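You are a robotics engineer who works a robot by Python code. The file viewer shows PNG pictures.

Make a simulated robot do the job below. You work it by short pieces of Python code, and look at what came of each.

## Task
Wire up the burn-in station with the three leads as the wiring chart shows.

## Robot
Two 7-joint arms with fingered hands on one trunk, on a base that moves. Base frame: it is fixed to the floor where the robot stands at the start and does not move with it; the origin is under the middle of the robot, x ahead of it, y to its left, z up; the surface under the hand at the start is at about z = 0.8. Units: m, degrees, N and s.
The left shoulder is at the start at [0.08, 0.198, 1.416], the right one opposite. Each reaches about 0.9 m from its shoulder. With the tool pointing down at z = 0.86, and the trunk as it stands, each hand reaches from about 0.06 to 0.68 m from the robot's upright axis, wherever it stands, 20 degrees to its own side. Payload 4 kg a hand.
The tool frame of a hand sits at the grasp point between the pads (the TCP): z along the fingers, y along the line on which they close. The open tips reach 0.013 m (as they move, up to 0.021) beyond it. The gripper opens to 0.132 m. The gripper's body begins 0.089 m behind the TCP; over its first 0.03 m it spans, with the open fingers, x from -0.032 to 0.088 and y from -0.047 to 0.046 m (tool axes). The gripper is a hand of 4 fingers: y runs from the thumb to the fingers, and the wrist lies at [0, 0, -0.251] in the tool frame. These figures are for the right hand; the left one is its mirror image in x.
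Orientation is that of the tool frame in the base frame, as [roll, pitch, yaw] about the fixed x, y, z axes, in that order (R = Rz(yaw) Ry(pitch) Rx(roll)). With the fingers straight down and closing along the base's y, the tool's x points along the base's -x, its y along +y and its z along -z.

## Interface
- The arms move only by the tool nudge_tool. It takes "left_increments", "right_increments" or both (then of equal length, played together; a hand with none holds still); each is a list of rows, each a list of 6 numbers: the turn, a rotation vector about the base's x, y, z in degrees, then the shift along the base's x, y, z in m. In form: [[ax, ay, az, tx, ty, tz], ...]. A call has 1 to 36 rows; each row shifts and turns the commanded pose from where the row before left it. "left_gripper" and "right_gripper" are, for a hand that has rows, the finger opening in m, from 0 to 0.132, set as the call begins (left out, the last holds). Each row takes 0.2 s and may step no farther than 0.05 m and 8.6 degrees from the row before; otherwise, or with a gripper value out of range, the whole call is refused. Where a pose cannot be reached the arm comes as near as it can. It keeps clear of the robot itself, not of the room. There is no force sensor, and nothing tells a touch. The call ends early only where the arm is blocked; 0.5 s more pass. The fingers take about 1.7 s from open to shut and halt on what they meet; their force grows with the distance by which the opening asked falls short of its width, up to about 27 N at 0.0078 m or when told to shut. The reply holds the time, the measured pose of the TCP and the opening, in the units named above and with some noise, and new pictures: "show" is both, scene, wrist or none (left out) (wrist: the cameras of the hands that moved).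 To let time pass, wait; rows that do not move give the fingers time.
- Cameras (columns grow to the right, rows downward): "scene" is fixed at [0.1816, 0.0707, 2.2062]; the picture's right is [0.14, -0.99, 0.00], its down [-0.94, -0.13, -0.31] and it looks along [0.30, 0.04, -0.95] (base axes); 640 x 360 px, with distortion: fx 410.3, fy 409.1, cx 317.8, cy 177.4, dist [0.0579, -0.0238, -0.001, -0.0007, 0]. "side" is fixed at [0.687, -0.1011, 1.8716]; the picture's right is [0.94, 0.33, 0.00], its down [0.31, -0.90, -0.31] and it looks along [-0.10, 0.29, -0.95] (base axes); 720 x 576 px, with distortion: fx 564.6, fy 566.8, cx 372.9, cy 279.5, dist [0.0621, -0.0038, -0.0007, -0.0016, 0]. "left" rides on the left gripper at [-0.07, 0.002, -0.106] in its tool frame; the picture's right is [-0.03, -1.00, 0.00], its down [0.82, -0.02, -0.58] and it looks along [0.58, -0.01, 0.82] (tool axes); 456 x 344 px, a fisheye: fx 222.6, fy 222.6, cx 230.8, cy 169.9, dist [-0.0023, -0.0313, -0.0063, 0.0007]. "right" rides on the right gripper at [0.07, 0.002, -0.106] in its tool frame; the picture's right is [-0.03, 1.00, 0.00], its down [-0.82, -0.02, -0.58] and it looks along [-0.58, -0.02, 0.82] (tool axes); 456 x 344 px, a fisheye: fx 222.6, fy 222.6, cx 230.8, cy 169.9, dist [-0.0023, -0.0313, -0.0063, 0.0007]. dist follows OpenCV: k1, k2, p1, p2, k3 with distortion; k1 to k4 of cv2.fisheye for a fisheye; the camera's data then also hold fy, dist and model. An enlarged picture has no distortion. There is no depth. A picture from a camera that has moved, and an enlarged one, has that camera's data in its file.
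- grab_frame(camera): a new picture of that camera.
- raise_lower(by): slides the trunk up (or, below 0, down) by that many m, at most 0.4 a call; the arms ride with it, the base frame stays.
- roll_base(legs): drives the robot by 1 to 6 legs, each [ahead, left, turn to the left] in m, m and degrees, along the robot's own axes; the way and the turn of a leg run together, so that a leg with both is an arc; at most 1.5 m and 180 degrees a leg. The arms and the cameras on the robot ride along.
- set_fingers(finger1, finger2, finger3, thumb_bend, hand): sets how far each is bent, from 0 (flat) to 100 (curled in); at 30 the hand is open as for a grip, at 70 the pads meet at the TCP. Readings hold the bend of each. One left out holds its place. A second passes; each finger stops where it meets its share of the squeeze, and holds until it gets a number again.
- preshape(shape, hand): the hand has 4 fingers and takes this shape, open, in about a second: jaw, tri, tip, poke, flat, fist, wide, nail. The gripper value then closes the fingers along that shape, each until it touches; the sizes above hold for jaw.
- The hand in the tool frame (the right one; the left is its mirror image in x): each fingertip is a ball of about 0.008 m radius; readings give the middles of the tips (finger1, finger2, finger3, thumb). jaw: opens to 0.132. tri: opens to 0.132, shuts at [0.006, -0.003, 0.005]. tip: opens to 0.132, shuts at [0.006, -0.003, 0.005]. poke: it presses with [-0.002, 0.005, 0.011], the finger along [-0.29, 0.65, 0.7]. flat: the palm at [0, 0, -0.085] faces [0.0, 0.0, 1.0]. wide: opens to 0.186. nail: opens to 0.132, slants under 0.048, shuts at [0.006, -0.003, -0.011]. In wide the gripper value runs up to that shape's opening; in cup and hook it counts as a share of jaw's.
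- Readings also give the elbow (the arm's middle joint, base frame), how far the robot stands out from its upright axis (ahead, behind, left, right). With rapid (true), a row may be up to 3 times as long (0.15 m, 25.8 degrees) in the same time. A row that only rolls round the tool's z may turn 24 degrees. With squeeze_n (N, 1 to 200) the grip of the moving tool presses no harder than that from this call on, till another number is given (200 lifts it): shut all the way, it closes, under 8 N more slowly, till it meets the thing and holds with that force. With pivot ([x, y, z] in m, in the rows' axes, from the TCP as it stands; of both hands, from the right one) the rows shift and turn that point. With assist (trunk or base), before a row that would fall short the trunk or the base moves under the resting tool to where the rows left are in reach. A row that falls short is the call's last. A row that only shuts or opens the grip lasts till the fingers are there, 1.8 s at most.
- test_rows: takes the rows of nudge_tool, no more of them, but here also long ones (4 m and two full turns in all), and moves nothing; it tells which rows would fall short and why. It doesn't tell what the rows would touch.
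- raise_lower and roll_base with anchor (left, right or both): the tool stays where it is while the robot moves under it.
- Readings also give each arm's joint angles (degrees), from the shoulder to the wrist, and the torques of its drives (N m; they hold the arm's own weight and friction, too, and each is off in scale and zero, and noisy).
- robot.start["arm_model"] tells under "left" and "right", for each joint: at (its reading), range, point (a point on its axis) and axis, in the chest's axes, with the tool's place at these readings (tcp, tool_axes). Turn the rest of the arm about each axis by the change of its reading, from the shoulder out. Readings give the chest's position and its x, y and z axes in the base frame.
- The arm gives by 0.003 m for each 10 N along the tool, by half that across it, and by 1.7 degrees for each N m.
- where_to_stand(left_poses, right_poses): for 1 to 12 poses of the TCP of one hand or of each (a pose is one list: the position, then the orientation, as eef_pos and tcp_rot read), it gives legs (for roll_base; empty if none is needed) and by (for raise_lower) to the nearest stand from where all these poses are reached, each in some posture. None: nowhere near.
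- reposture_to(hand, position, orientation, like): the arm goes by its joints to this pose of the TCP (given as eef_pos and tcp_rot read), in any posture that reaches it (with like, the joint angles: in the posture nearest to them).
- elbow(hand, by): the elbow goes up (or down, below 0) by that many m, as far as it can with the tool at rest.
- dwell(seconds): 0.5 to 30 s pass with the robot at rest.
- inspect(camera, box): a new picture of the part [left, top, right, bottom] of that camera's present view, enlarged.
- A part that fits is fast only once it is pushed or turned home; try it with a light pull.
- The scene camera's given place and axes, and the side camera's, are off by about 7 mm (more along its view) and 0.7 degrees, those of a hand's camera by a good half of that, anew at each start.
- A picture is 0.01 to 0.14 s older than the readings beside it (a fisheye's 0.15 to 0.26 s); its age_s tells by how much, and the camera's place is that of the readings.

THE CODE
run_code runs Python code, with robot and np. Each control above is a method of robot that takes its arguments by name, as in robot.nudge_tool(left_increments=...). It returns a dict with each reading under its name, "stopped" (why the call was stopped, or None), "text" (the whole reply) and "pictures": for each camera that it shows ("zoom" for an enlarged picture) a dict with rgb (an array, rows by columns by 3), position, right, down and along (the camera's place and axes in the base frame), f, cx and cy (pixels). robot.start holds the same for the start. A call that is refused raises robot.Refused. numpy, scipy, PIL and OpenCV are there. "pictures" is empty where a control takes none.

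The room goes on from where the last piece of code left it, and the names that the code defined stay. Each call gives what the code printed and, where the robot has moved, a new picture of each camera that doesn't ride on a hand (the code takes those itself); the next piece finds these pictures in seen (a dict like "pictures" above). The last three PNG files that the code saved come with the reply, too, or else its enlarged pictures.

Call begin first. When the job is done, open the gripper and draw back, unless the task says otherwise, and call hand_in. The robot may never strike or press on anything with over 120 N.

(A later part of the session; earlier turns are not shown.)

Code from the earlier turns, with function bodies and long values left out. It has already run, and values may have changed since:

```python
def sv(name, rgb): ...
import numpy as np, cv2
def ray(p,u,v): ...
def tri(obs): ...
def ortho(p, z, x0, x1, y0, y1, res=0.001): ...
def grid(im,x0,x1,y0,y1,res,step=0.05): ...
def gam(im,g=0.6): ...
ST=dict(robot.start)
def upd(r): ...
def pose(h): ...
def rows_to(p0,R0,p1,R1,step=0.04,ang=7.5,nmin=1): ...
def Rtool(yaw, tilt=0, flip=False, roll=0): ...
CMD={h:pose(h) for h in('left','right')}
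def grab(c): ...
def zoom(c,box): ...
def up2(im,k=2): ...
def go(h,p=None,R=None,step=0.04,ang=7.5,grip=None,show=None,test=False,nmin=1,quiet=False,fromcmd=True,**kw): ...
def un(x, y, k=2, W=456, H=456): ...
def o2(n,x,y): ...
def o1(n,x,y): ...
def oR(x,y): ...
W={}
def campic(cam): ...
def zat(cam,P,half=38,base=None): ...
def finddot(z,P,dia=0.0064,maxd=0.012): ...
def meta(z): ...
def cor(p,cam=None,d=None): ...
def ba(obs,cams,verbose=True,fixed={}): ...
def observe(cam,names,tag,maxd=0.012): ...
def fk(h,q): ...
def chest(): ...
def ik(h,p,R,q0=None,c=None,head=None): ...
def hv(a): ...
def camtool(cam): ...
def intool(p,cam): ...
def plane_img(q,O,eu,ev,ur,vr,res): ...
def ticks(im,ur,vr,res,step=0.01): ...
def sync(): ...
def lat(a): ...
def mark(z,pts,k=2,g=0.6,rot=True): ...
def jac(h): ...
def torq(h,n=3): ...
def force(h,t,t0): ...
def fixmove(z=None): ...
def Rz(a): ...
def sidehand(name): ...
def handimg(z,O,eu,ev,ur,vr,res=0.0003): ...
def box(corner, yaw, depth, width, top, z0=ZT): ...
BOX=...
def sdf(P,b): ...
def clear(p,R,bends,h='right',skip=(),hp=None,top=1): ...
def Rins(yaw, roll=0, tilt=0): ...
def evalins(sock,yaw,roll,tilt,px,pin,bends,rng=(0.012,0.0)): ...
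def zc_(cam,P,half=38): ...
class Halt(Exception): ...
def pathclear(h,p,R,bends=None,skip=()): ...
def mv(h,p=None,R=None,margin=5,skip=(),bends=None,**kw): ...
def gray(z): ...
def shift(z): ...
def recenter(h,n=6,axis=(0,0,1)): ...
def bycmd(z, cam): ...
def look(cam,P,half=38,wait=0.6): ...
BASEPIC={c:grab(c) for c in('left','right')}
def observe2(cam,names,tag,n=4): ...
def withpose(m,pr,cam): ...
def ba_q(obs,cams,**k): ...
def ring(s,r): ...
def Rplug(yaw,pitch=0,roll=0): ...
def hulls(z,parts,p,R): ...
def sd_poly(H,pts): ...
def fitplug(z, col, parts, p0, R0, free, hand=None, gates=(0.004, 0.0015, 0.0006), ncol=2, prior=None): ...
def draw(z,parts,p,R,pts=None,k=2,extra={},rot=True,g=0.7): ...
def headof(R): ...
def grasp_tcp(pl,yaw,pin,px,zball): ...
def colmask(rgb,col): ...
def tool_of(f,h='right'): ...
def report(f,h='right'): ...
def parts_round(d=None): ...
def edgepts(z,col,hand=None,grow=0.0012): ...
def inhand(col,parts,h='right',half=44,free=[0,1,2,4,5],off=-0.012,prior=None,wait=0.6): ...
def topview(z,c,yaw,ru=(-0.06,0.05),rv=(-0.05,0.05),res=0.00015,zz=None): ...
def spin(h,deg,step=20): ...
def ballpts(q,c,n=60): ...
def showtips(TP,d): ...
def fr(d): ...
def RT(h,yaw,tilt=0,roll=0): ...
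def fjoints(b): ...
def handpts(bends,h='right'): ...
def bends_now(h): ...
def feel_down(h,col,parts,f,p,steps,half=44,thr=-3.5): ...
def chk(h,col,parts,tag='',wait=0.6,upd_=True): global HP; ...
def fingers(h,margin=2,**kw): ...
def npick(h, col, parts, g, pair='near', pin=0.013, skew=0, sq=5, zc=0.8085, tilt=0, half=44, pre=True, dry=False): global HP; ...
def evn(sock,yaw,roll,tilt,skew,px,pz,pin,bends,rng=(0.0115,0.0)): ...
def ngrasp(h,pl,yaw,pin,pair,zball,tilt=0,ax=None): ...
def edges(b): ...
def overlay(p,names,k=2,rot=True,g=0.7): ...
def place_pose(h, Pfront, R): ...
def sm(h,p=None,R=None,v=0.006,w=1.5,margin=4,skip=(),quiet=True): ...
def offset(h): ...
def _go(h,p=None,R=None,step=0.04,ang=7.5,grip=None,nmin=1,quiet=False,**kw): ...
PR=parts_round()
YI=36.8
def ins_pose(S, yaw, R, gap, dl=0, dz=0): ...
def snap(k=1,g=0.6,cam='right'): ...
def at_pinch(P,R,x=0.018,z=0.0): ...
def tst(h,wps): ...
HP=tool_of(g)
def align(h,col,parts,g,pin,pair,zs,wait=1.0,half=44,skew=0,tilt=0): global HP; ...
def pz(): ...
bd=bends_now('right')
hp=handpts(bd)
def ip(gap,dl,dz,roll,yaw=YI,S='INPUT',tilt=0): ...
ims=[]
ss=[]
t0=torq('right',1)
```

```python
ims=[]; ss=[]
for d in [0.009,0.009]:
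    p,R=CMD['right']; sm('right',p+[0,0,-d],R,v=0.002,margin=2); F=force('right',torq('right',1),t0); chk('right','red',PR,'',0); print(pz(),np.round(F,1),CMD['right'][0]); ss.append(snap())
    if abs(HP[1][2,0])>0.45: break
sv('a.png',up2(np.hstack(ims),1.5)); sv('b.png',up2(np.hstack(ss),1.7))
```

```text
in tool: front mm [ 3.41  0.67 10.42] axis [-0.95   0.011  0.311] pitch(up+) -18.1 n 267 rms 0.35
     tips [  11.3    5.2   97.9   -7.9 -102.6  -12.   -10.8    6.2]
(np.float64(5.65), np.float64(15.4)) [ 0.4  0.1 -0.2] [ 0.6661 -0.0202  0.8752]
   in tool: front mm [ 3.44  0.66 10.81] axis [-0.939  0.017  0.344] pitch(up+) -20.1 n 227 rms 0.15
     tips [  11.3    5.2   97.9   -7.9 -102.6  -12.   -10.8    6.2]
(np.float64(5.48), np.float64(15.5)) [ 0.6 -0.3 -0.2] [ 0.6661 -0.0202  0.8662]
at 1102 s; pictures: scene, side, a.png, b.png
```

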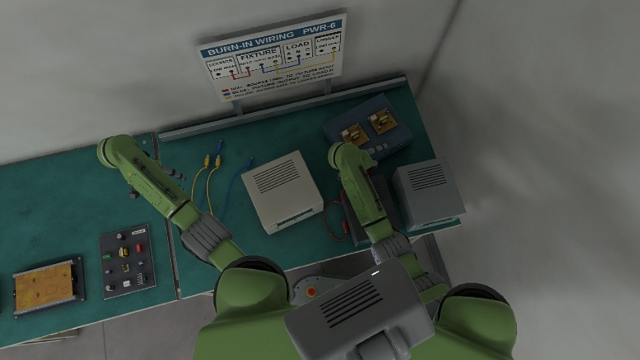

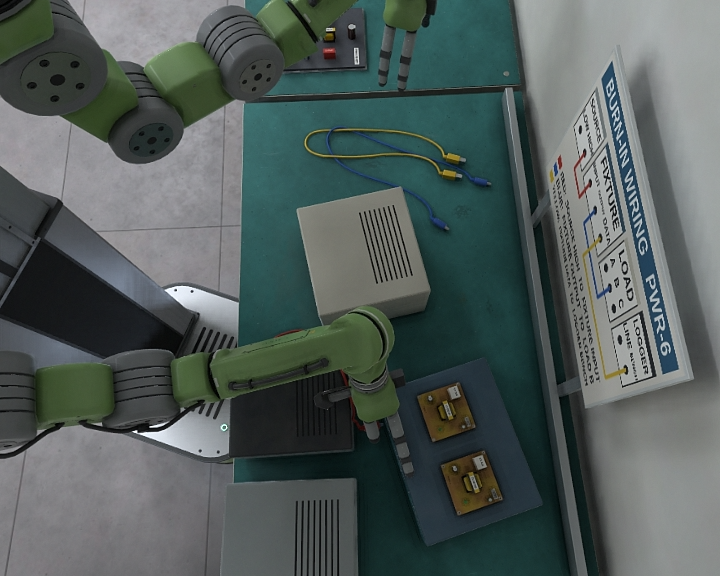

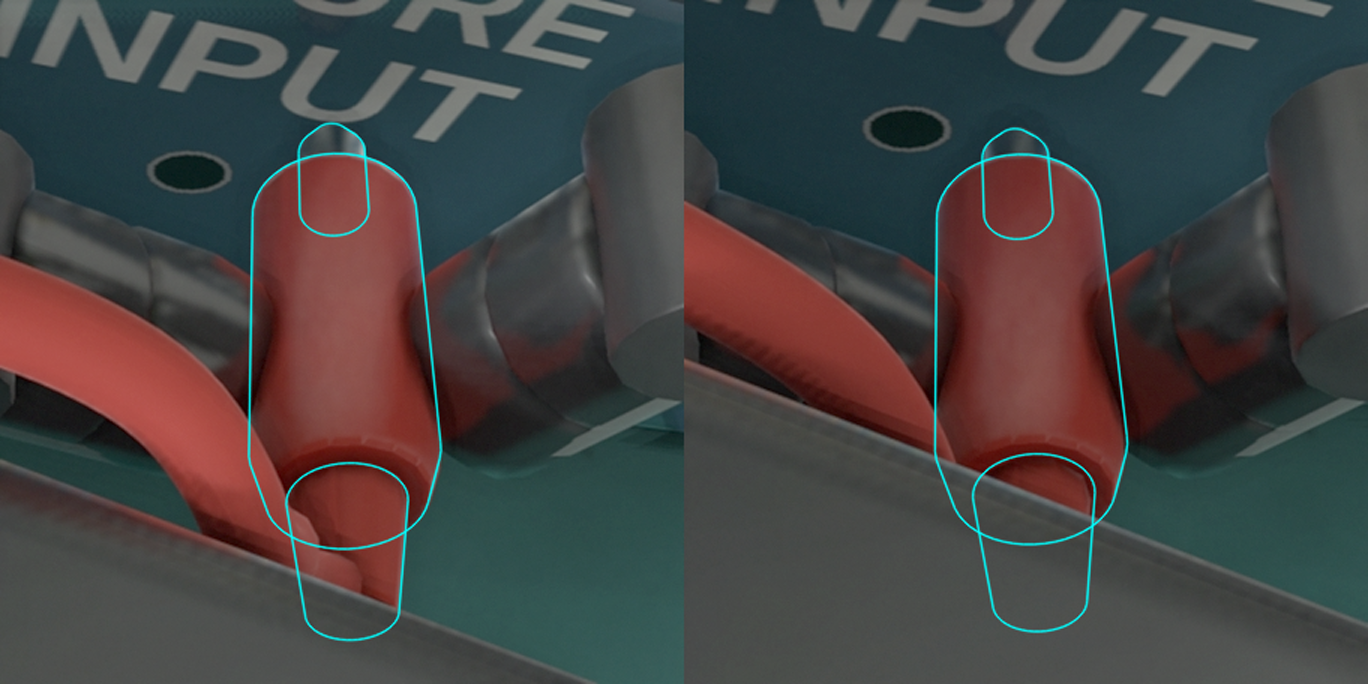

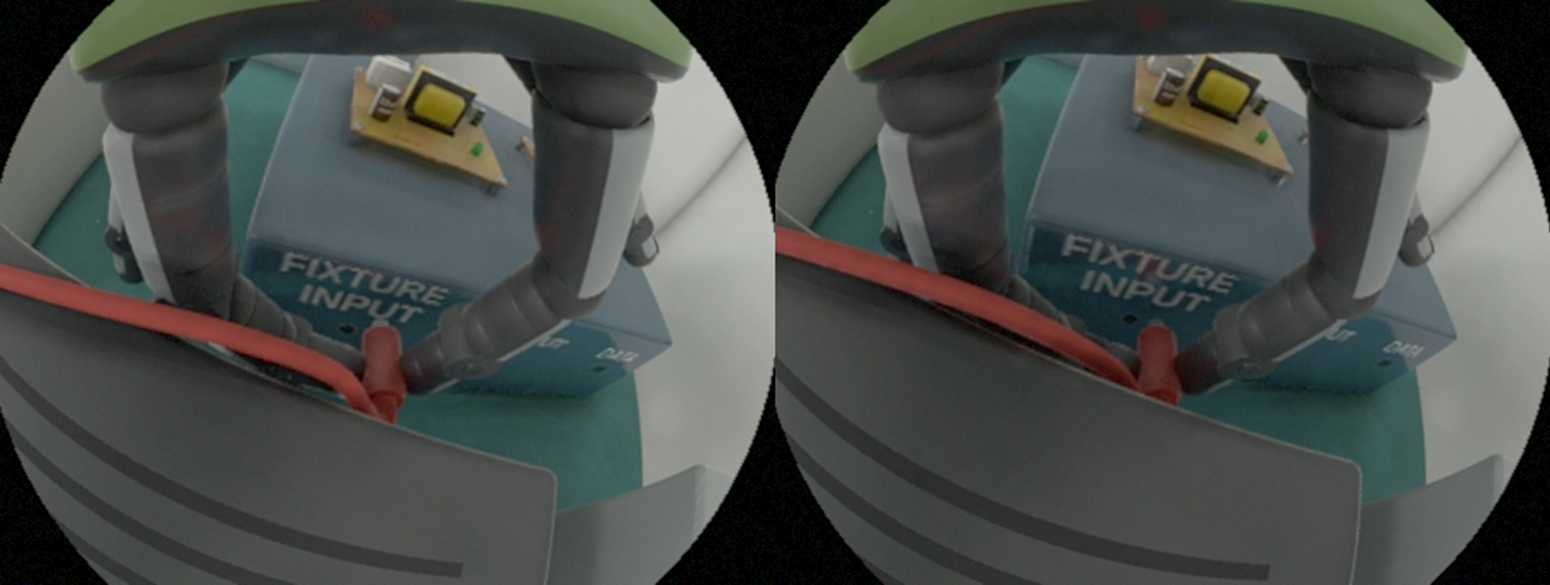

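```python
def onface(z,u,v,S,yaw):
    d=ray(z,u,v); n=hv(yaw); return z['position']+d*((np.array(S)-z['position'])@n)/(d@n)
def facepic(z,S,yaw,r=0.016,res=0.00005,g=0.55):
    im=plane_img(z,S,lat(yaw),[0,0,-1],(-r,r),(-r,r),res); return ticks(gam(im,g),(-r,r),(-r,r),res,0.005)
z=look('right',W['INPUT'],38,0)
sv('a.png',facepic(z,W['INPUT'],YI))
b=finddot(z,W['INPUT']); print(b)
if b: H=onface(z,b[1],b[2],W['INPUT'],YI); print((H-W['INPUT'])@lat(YI)*1000,(H-W['INPUT'])[2]*1000)
p,R=CMD['right']; F_=p+R@HP[0]; T_=F_+R@HP[1][:,0]*0.009
def rel(P,S,yaw): d=np.array(P)-S; return np.round([d@hv(yaw)*1000,d@lat(yaw)*1000,d[2]*1000],2)
print('tip',rel(T_,W['INPUT'],YI),'front',rel(F_,W['INPUT'],YI))
```

```text
(np.float64(39.13794021297924), np.float64(261.63618082485266), np.float64(240.0932215212769), np.float64(6.384576449507157))
-4.6559090387433635 0.670588185919363
tip [-3.78  2.57  7.55] front [-12.23   1.51  10.45]
at 1102 s; pictures: a.png
```

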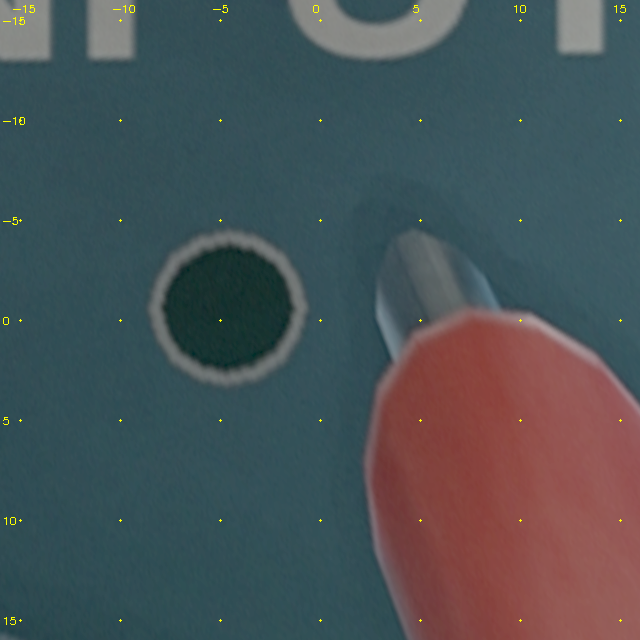

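```python
def shift_scene(d):
    for k in W: W[k]=W[k]+d
    for k in BOX: BOX[k]=(BOX[k][0]+d,)+tuple(BOX[k][1:])
shift_scene(lat(YI)*-0.0047)
HO=H.copy(); LT=0.009
def tipw(h='right',L=None): p,R=CMD[h]; return p+R@(HP[0]+HP[1][:,0]*(LT if L is None else L))
def campos(h='right'): return bycmd(dict(BASEPIC[h]),h)['position']
def see(S,yaw,tag='',col='red',parts=None,half=30,wait=0.5,h='right',fit=True,free=[0,1,2,4,5],prior=None):
    global HP,HO
    parts=parts or PR
    z=look(h,tipw(h,-0.004),half,wait); p,R=CMD[h]
    if fit:
        f=fitplug(z,col,parts,p+R@HP[0],R@HP[1],free,hand=h,gates=(0.002,0.001,0.0005),prior=prior); HP=tool_of(f,h)
    else: f=dict(p=p+R@HP[0],R=R@HP[1],n=0,rms=0)
    b=finddot(z,HO,maxd=0.004)
    if b: HO=onface(z,b[1],b[2],HO,yaw)
    print(tag,'tip',rel(tipw(h),HO,yaw),'pitch %.1f'%np.degrees(-np.arcsin(HP[1][2,0])),'yaw %.1f'%np.degrees(np.arcsin(HP[1][1,0])),'pz',pz(),'n',f['n'],'%.2f'%f['rms'],'hole',(rel(HO,W[S],yaw),round(b[3],2)) if b else None)
    ims.append(draw(z,parts,f['p'],f['R'],None,k=1,extra={'h':HO},g=0.55)); return z
ims=[]
u=HO-campos(); u/=np.linalg.norm(u); print(rel(HO+u,HO,YI))
for it in range(2):
    d=HO-u*0.0065-tipw(); print(np.round(d*1000,1)); p,R=CMD['right']
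    if it and np.linalg.norm(d)<0.0004: break
    sm('right',p+d,R,v=0.002,margin=0.5); print(np.round(force('right',torq('right',1),t0),1),clear(*CMD['right'],bd,hp=hp)); see('INPUT',YI,wait=0)
    u=HO-campos(); u/=np.linalg.norm(u)
sv('a.png',up2(np.hstack(ims),1.5))
```

```text
[ 527.92  275.97 -803.21]
[-5.1  7.4 -1.7]
[ 0.3  0.1 -0.3] (3.4, 'log', 'f1.0')
 tip [-3.24 -2.12  5.42] pitch -18.8 yaw 1.5 pz (np.float64(5.69), np.float64(15.5)) n 218 0.11 hole None
[-0.2 -0.  -0.3]
at 1105 s; pictures: scene, side, a.png
```

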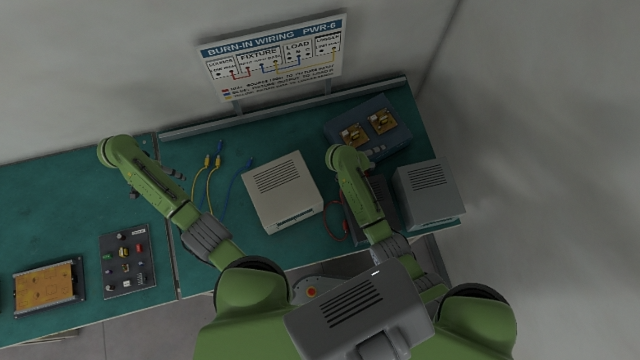

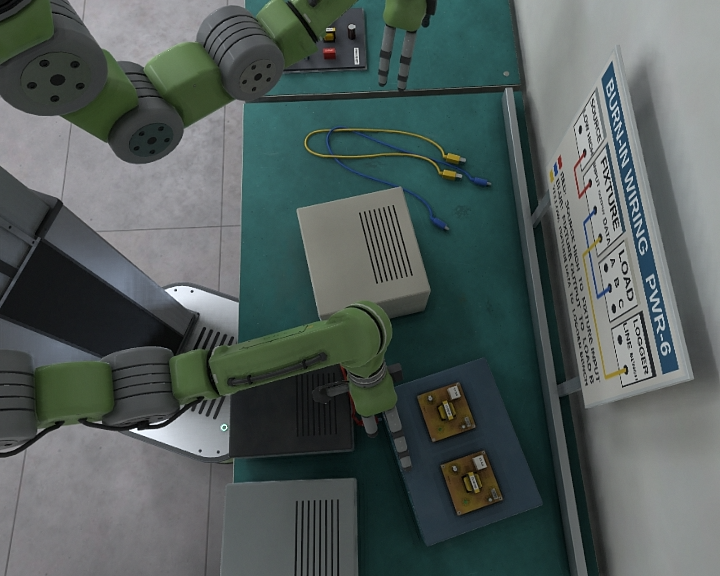

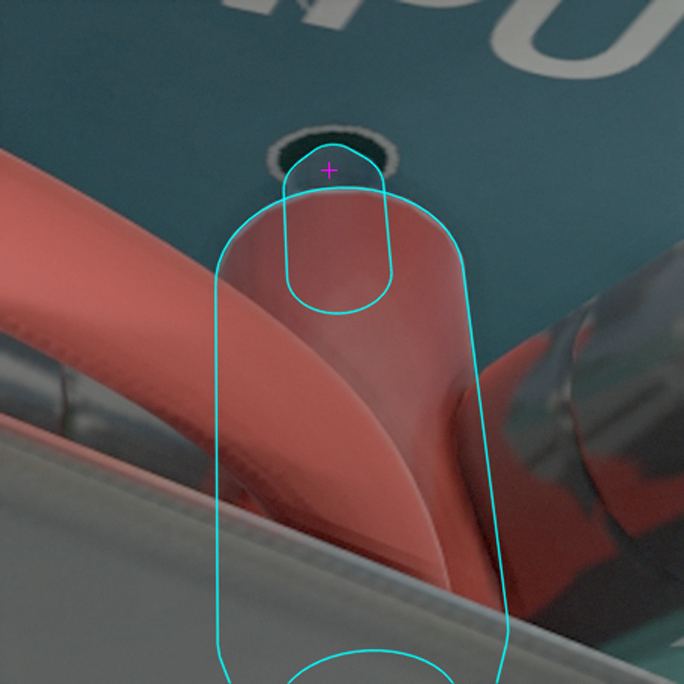

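```python
def fitring(z,H0,yaw,occ,r=0.008,res=0.0001,rin=0.0032,rout=0.0039,rng=0.002):
    im=plane_img(z,H0,lat(yaw),[0,0,-1],(-r,r),(-r,r),res).astype(float).mean(2)
    m=np.full(z['rgb'].shape,255,np.uint8)
    for Hh in occ: cv2.fillConvexPoly(m,np.round(Hh).astype(np.int32),(0,0,0))
    m[redmask(z['rgb'])]=0
    m=cv2.erode(m,np.ones((5,5),np.uint8)); q=dict(z); q['rgb']=m
    M=plane_img(q,H0,lat(yaw),[0,0,-1],(-r,r),(-r,r),res)[...,0]>200
    us=np.arange(-r,r,res)[:im.shape[0]]; U,V=np.meshgrid(us,us); best=(-9,0,0,0)
    def score(a,b):
        rr=np.hypot(U-a,V-b); w=M&(rr<rout+0.0012)&(rr>rin-0.0012)
        if w.sum()<400: return -1,0
        sg=lambda x:1/(1+np.exp(-x/0.00012)); A=np.stack([sg(rr-rin),sg(rr-rout),np.ones_like(rr)],-1)[w]; y=im[w]
        c=np.linalg.lstsq(A,y,rcond=None)[0]
        if c[0]<=0 or c[1]>=0: return -1,0
        return 1-((A@c-y)**2).sum()/((y-y.mean())**2).sum(),w.sum()
    for st,rg in [(0.0003,rng),(0.00006,0.0003)]:
        a0,b0=best[1],best[2]
        for a in np.arange(a0-rg,a0+rg+1e-9,st):
            for b in np.arange(b0-rg,b0+rg+1e-9,st):
                s,n=score(a,b)
                if s>best[0]: best=(s,a,b,n)
    return np.array(H0)+lat(yaw)*best[1]+np.array([0,0,-best[2]]),round(best[0],2),best[3]
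def redmask(rgb):
    c=np.asarray(rgb).astype(float); return (c[...,0]>1.5*c[...,1]+4)&(c[...,0]>1.5*c[...,2]+4)
def see(S,yaw,tag='',col='red',parts=None,half=30,wait=0.5,h='right',free=[0,1,2,4,5],prior=[0.5,0.1,1.0,0.02,0.05],pin=None,ring_=True):
    global HP,HO
    parts=parts or PR; pin=pin or pz()[1]/1000
    z=look(h,tipw(h,-0.002),half,wait); p,R=CMD[h]; P=p+R@HP[0]; RR=R@HP[1]
    f=fitplug(z,col,[q+[pin,0,0] for q in parts],P-RR[:,0]*pin,RR,free,hand=h,gates=(0.0015,0.0008,0.0004),prior=prior,ncol=1); f['p']=f['p']+f['R'][:,0]*pin; HP=tool_of(f,h)
    s=None
    if ring_:
        H,s,n=fitring(z,HO,yaw,hulls(z,parts,f['p'],f['R']))
        if s>0.7: HO=H
    print(tag,'tip',rel(tipw(h),HO,yaw),'pitch %.1f'%np.degrees(-np.arcsin(HP[1][2,0])),'yaw %.1f'%np.degrees(np.arcsin(HP[1][1,0])),'pz',*pz(),'n',f['n'],'%.2f'%f['rms'],'hole',rel(HO,W[S],yaw),s)
    ims.append(draw(z,parts,f['p'],f['R'],None,k=1,extra={'h':HO},g=0.55)); return z
ims=[]; z=see('INPUT',YI,wait=0); sv('a.png',up2(np.hstack(ims),1.5)); sv('b.png',facepic(z,HO,YI,0.01,0.00003))
```

```text
tip [-3.25 -1.87  4.35] pitch -19.1 yaw 1.3 pz 5.69 15.6 n 216 0.08 hole [ 0.   -0.1   1.65] 0.89
at 1105 s; pictures: a.png, b.png
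```

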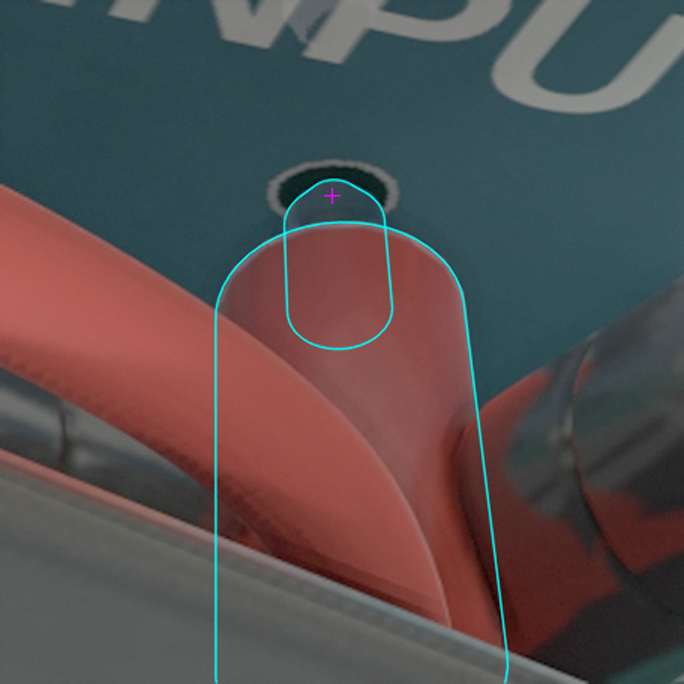

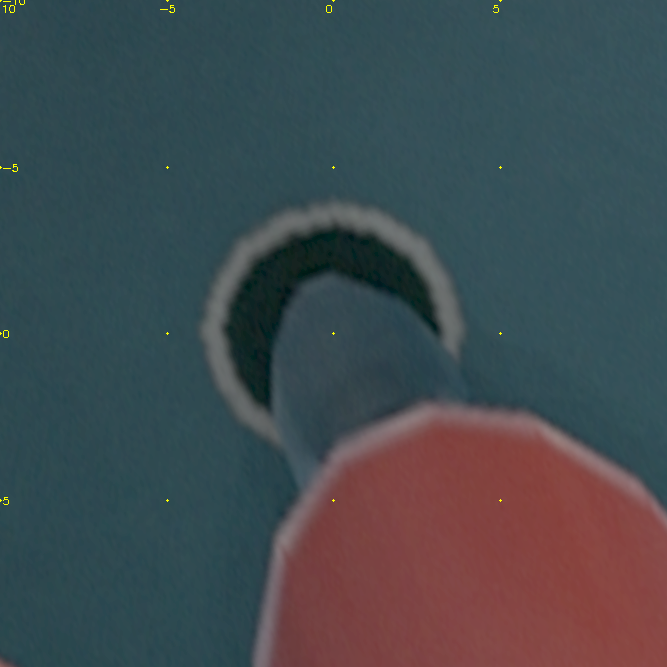

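```python
ims=[]
for s in [0.0045,0.003,0.0015,0.0]:
    u=HO-campos(); u/=np.linalg.norm(u)
    d=HO+[0,0,0.0003]-u*s-tipw(); p,R=CMD['right']
    _go('right',p+d,R,quiet=True,nmin=2); F=force('right',torq('right',1),t0); print(np.round(d*1000,1),rel(F/1000,0,YI),end=' '); see('INPUT',YI,wait=0)
    if abs(np.degrees(-np.arcsin(HP[1][2,0]))+19.1)>2.5: break
sv('a.png',np.hstack([i[60:260,120:330] for i in ims]).repeat(2,0).repeat(2,1))
```

```text
[ 0.9  0.2 -0.5] [ 0.9   0.42 -0.7 ]  tip [-2.36 -1.26  4.68] pitch -19.8 yaw 0.7 pz 5.72 15.7 n 270 0.06 hole [ 0.   -0.06  0.53] 0.87
[ 0.8  0.3 -2. ] [ 1.35  0.28 -1.17]  tip [-1.54 -1.7   2.48] pitch -19.8 yaw 0.8 pz 5.75 15.7 n 270 0.07 hole [0.   0.64 0.67] 0.82
[ 1.3 -0.5 -1. ] [ 0.9   0.27 -0.44]  tip [-0.78 -1.01  1.94] pitch -19.7 yaw 0.5 pz 5.76 15.7 n 269 0.06 hole [0.   1.22 0.27] 0.79
[ 1.2 -0.3 -1.6] [ 1.13  0.44 -0.55]  tip [0.09 0.94 0.28] pitch -19.2 yaw 0.4 pz 5.77 15.7 n 273 0.08 hole [0.   0.24 0.47] 0.78
at 1110 s; pictures: scene, side, a.png
```

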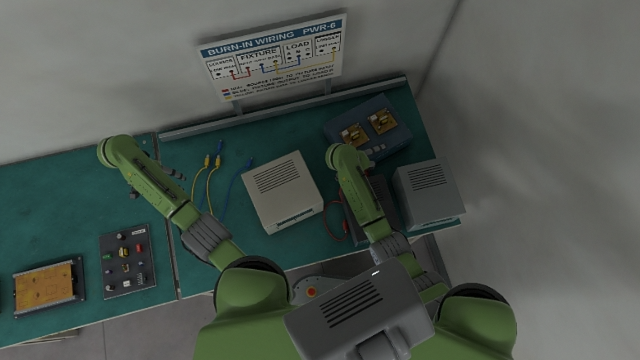

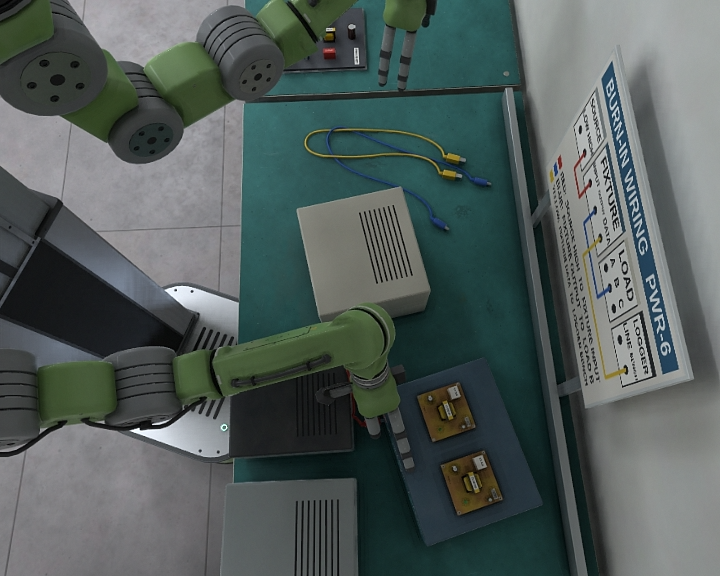

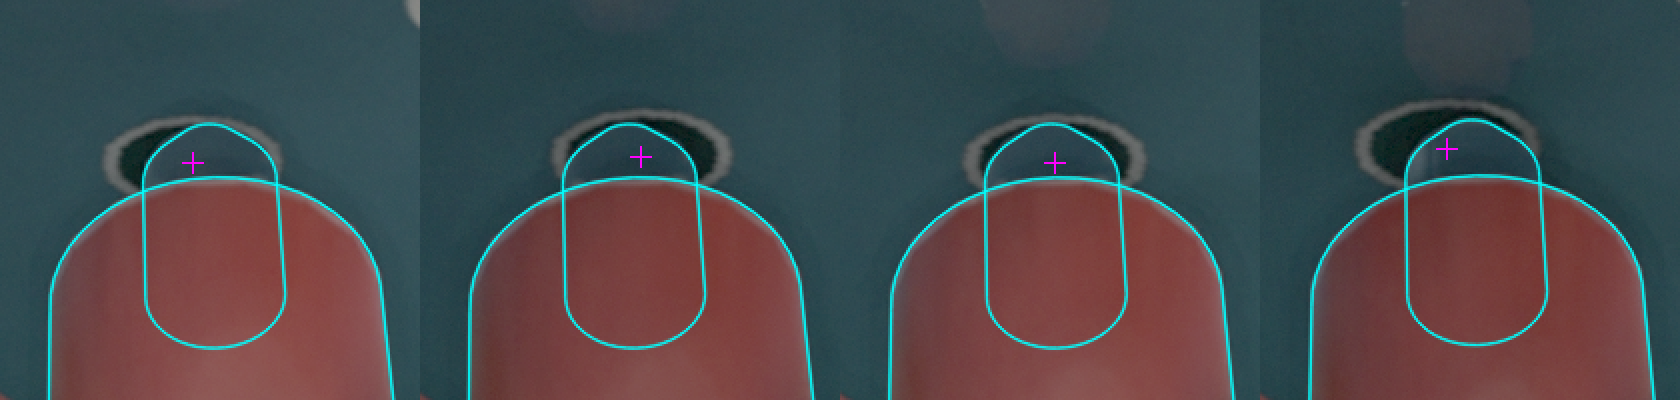

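```python
ims=[]; HM=W['INPUT']+lat(YI)*0.0003+[0,0,0.0006]
def crop(ims,box=(60,260,120,330),k=2): return np.hstack([i[box[0]:box[1],box[2]:box[3]] for i in ims]).repeat(k,0).repeat(k,1)
def pitch(): return float(np.degrees(-np.arcsin(HP[1][2,0])))
for s in [-0.0014,-0.0028,-0.0042]:
    u=HM-campos(); u/=np.linalg.norm(u)
    d=HM+[0,0,0.0002]-u*s-tipw(); p,R=CMD['right']
    _go('right',p+d,R,quiet=True,nmin=2); F=force('right',torq('right',1),t0); print(np.round(d*1000,1),rel(F/1000,0,YI),end=' '); see('INPUT',YI,wait=0)
    if abs(pitch()+19.5)>2.0: break
sv('a.png',crop(ims))
```

```text
[ 0.3  0.7 -1.1] [0.55 0.24 0.07]  tip [ 0.76  0.5  -0.78] pitch -19.2 yaw 0.5 pz 5.78 15.7 n 273 0.08 hole [0.   0.24 0.47] 0.69
[ 0.9  0.  -1.1] [ 0.67  0.07 -0.22]  tip [ 1.47  1.28 -2.23] pitch -19.2 yaw 0.4 pz 5.78 15.7 n 271 0.07 hole [ 0.   -0.02  0.85] 0.79
[ 0.9  0.1 -1.1] [ 2.41  0.21 -1.05]  tip [ 2.22  1.3  -2.91] pitch -17.8 yaw 1.0 pz 5.81 15.6 n 278 0.08 hole [ 0.   -0.02  0.85] 0.7
at 1113 s; pictures: scene, side, a.png
```

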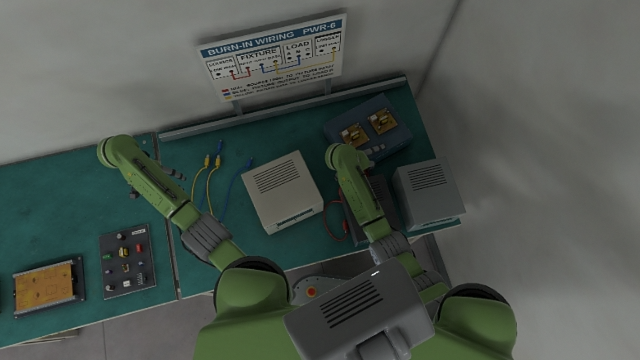

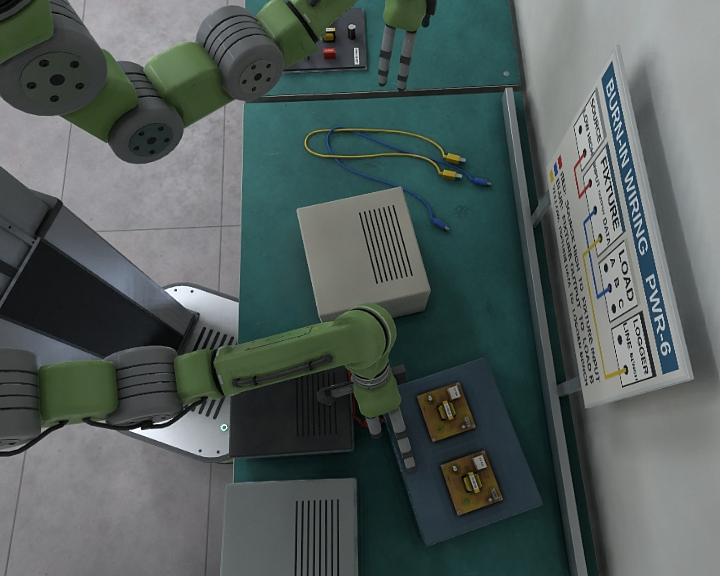

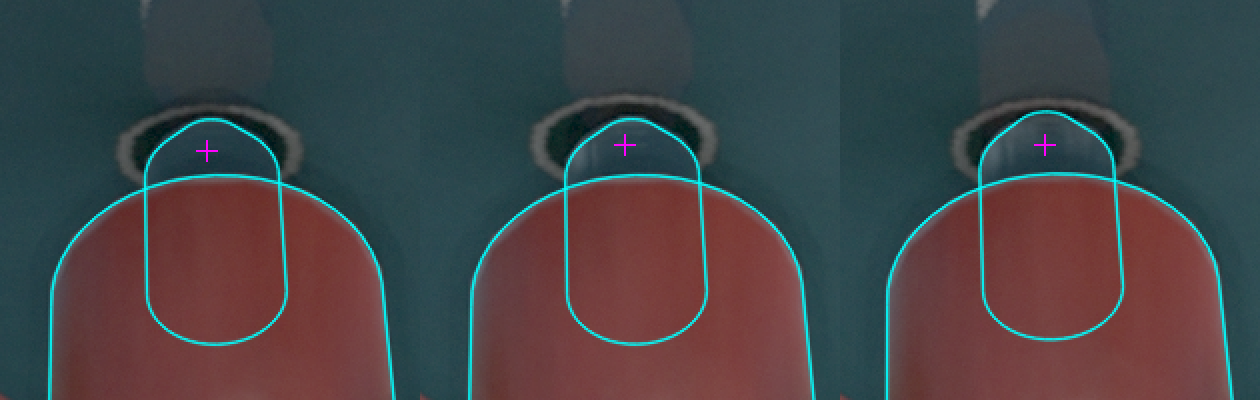

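```python
ims=[]
for i in range(3):
    p,R=CMD['right']; _go('right',p+R[:,2]*0.0016,R,quiet=True,nmin=2); F=force('right',torq('right',1),t0); print(rel(F/1000,0,YI),end=' '); see('INPUT',YI,wait=0,ring_=False)
    if F@hv(YI)>6: break
sv('a.png',crop(ims))
```

```text
[ 2.21  0.69 -1.11]  tip [ 2.61  1.43 -2.8 ] pitch -13.9 yaw 0.6 pz 5.81 15.5 n 282 0.08 hole [ 0.   -0.02  0.85] None
[ 1.05  0.87 -0.66]  tip [ 3.06  1.24 -3.29] pitch -10.9 yaw 1.4 pz 5.82 15.7 n 285 0.08 hole [ 0.   -0.02  0.85] None
[ 1.55  1.05 -1.22]  tip [ 3.36  1.19 -2.69] pitch -4.0 yaw 1.1 pz 6.57 15.6 n 296 0.07 hole [ 0.   -0.02  0.85] None
at 1117 s; pictures: scene, side, a.png
```

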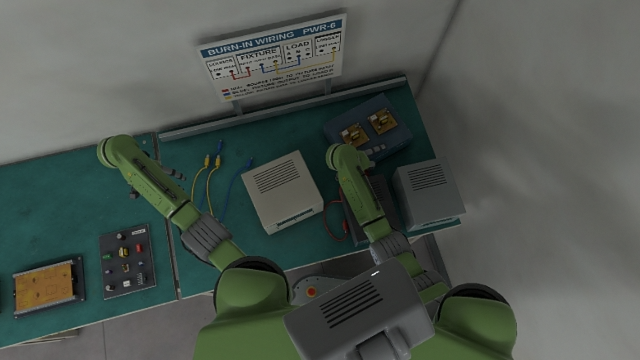

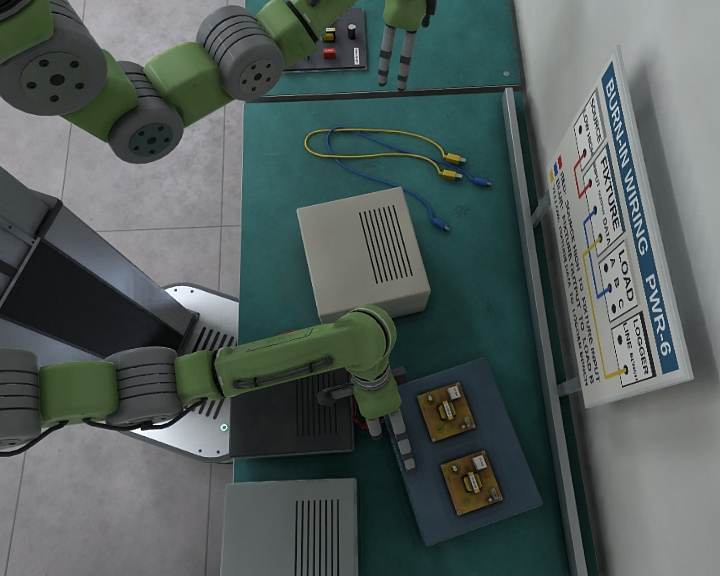

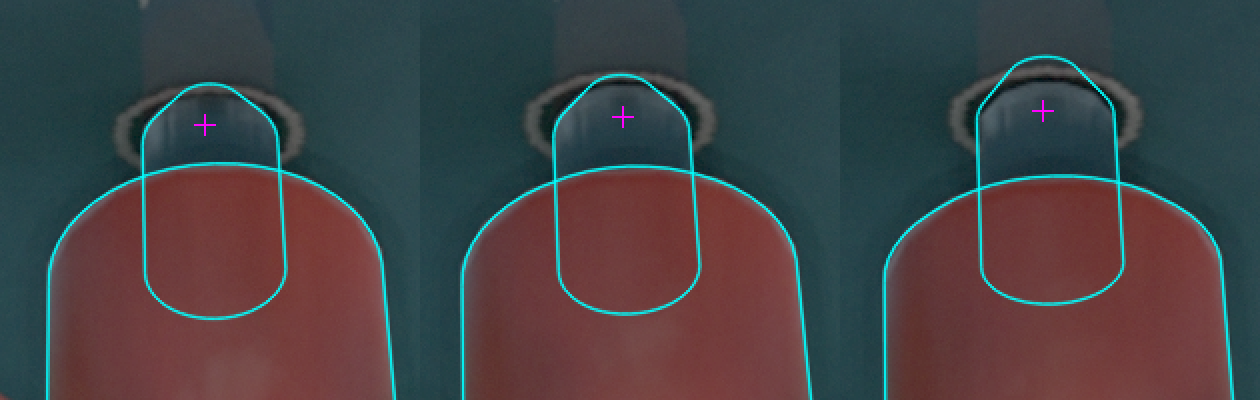

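```python
ims=[]
HO=HO+u*0.0032
for dz,dx in [(0.0012,0.0012),(0.0005,0.0015),(0,0.0015),(0,0.0015)]:
    p,R=CMD['right']; _go('right',p+R[:,2]*dz+hv(YI)*dx,R,quiet=True,nmin=2); F=force('right',torq('right',1),t0); print(rel(F/1000,0,YI),end=' '); see('INPUT',YI,wait=0,ring_=False)
    if F@hv(YI)>5: break
sv('a.png',crop(ims))
```

```text
[ 2.92  1.13 -0.98]  tip [ 2.55 -0.13 -0.16] pitch -1.0 yaw 1.4 pz 6.56 15.2 n 284 0.05 hole [ 1.67  1.07 -1.65] None
[ 4.82  1.22 -1.86]  tip [ 3.64 -0.12  0.59] pitch 1.8 yaw 0.7 pz 6.54 14.8 n 284 0.05 hole [ 1.67  1.07 -1.65] None
[ 3.97  0.59 -1.54]  tip [ 3.38 -0.29  0.29] pitch 1.4 yaw 1.9 pz 6.55 13.0 n 242 0.09 hole [ 1.67  1.07 -1.65] None
[ 6.16  0.71 -1.99]  tip [ 4.36 -0.1   0.42] pitch 1.5 yaw 1.2 pz 6.51 12.5 n 237 0.07 hole [ 1.67  1.07 -1.65] None
at 1122 s; pictures: scene, side, a.png
```

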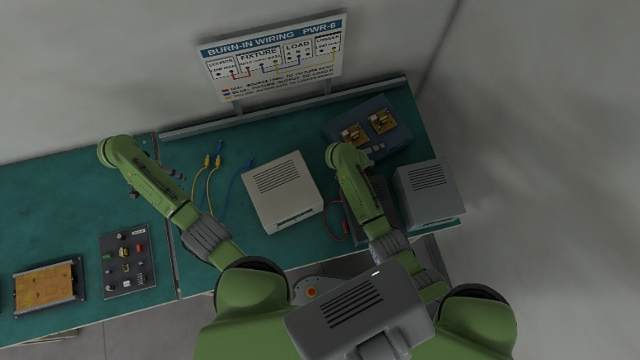

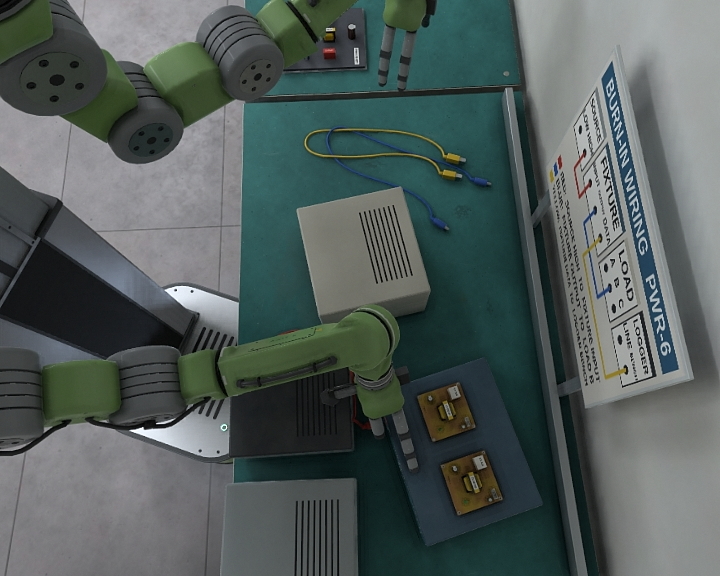

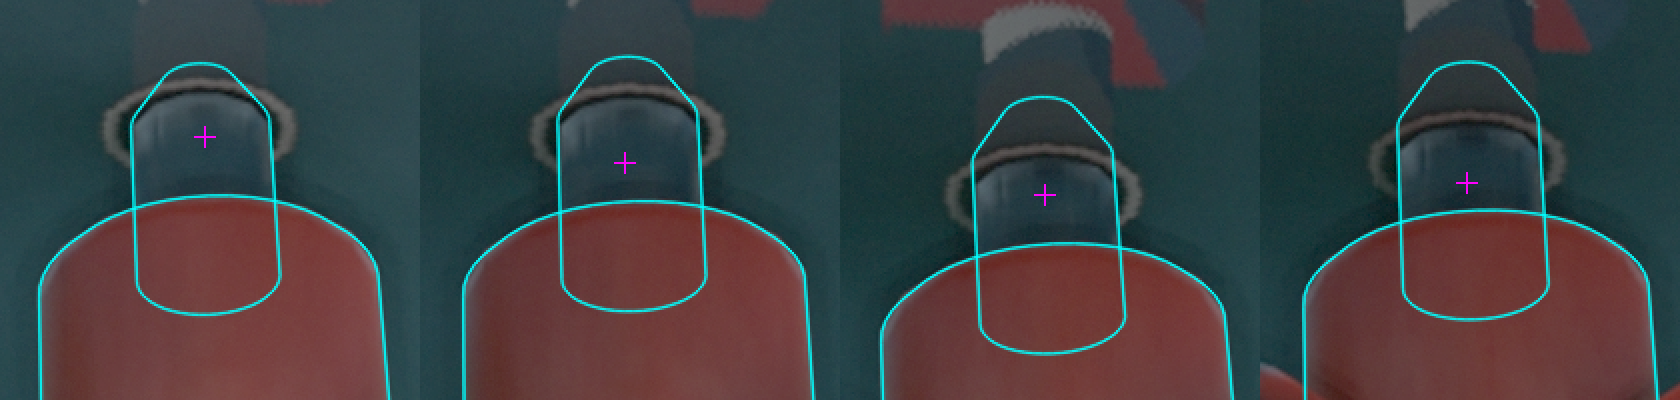

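```python
ims=[]
upd(robot.nudge_tool(right_increments=[[0]*6]*3,squeeze_n=14)); F=force('right',torq('right',1),t0); print(rel(F/1000,0,YI),end=' '); see('INPUT',YI,wait=0,ring_=False)
for i in range(4):
    p,R=CMD['right']; _go('right',p+hv(YI)*0.0015,R,quiet=True,nmin=2); F=force('right',torq('right',1),t0); print(rel(F/1000,0,YI),end=' '); see('INPUT',YI,wait=0,ring_=False)
    if F@hv(YI)>13 or pz()[1]<11 or not 4<pz()[0]<9: break
sv('a.png',crop(ims,(60,400,60,400),1)); print(ST['right_fingertips'])
```

```text
[ 5.77  0.77 -1.69]  tip [ 3.94 -0.13  0.51] pitch -0.4 yaw 1.2 pz 5.7 12.1 n 257 0.09 hole [ 1.67  1.07 -1.65] None
[ 2.67  1.05 -0.68]  tip [ 2.76 -1.14  1.55] pitch 0.7 yaw 3.1 pz 4.73 9.4 n 221 0.11 hole [ 1.67  1.07 -1.65] None
[[0.0178, 0.0091, 0.004], [-0.0181, 0.1011, -0.0103], [-0.0177, -0.1048, -0.0156], [0.0189, -0.0095, 0.0048]]
at 1124 s; pictures: scene, side, a.png
```

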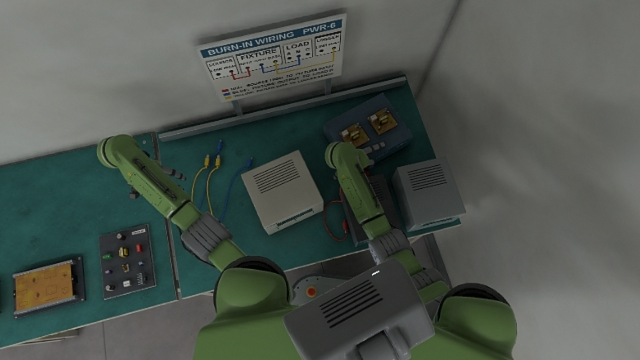

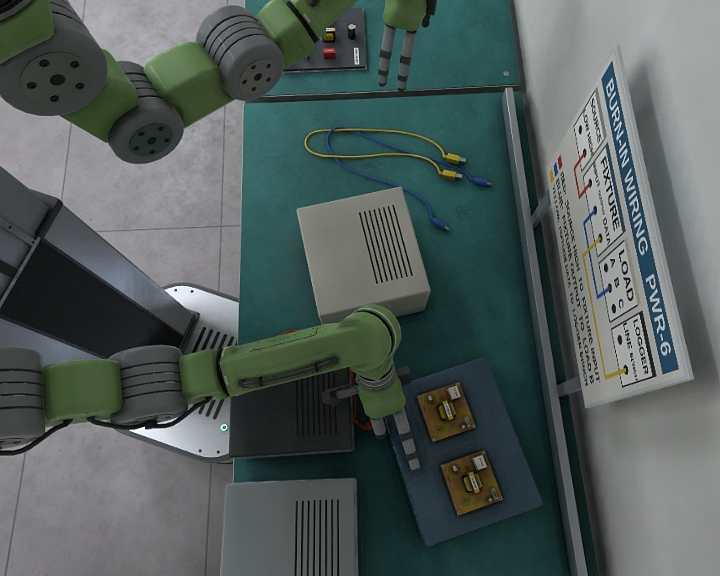

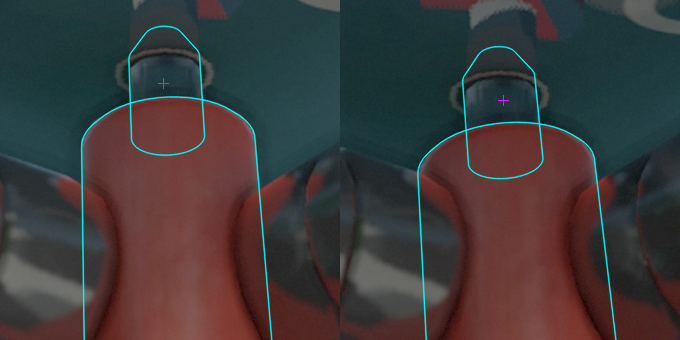

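```python
z=look('right',CMD['right'][0]+CMD['right'][1]@[0.010,0,0.005],40,0)
ft=np.array(ST['right_fingertips']); p,R=CMD['right']
f=fitplug(z,'red',PR,p+R@HP[0],R@HP[1],[0,1,2,4,5],hand='right',gates=(0.002,0.001,0.0005),ncol=1); report(f)
sv('a.png',draw(z,PR,f['p'],f['R'],f['pts'],k=2,extra={'a':p+R@ft[0],'b':p+R@ft[3]},g=0.5)); sv('b.png',snap(2))
print(rel(f['p'],HO,YI), rel(pose('right')[0],p,YI))
```

```text
in tool: front mm [8.53 0.87 4.88] axis [-0.999  0.052 -0.006] pitch(up+) 0.3 n 280 rms 0.10
[-6.14 -0.49  1.42] [-0.13  3.34 -0.09]
at 1124 s; pictures: a.png, b.png
```

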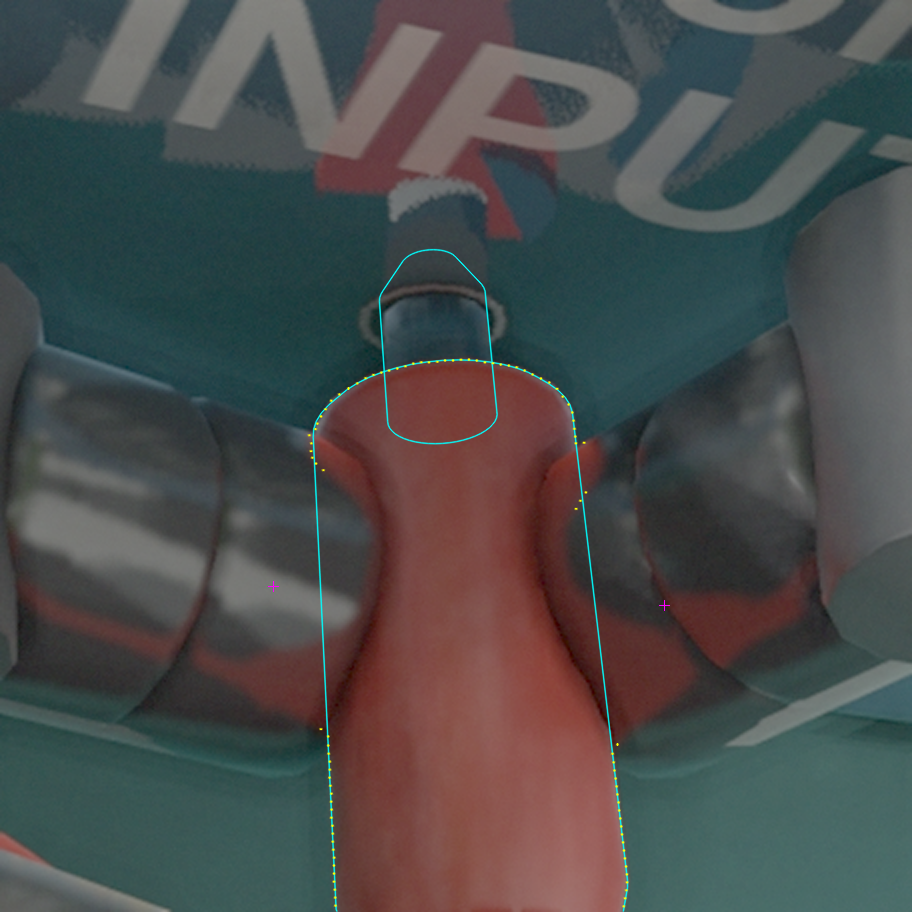

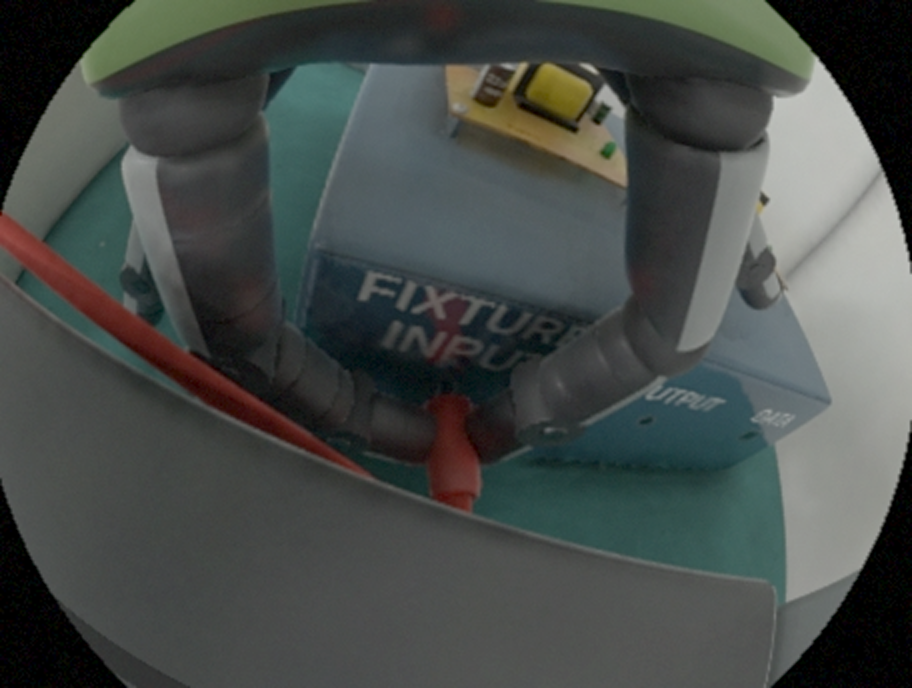

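```python
ims=[]
def fr(r=None): return rel(force('right',ST['right_joint torques'],t0)/1000,0,YI)
for i in range(4):
    upd(robot.dwell(seconds=0.5)); print(fr(),np.array(ST['right_fingertips'])[[0,3],1:].ravel())
see('INPUT',YI,wait=0,ring_=False)
p,R=CMD['right']; _go('right',p+hv(YI)*0.0015,R,quiet=True,nmin=1); print('push',fr())
for i in range(2):
    upd(robot.dwell(seconds=0.5)); print(fr(),np.array(ST['right_fingertips'])[[0,3],1:].ravel())
see('INPUT',YI,wait=0,ring_=False)
sv('a.png',crop(ims,(60,400,60,400),2))
```

```text
[ 3.41  1.14 -1.38] [ 0.0091  0.004  -0.0095  0.0048]
[ 2.89  1.21 -0.95] [ 0.0091  0.004  -0.0095  0.0048]
[ 2.72  0.91 -0.91] [ 0.0091  0.004  -0.0095  0.0048]
[ 3.1   1.23 -1.3 ] [ 0.0091  0.004  -0.0095  0.0048]
 tip [ 2.8  -1.19  1.59] pitch 0.8 yaw 3.1 pz 4.71 9.4 n 257 0.10 hole [ 1.67  1.07 -1.65] None
push [ 5.68  0.61 -1.99]
[ 5.14  0.61 -0.97] [ 0.0091  0.004  -0.0095  0.0048]
[ 5.19  0.81 -1.27] [ 0.0091  0.004  -0.0095  0.0048]
 tip [ 3.53 -0.77  1.12] pitch -0.6 yaw 2.8 pz 4.85 8.7 n 238 0.11 hole [ 1.67  1.07 -1.65] None
at 1128 s; pictures: scene, side, a.png
```

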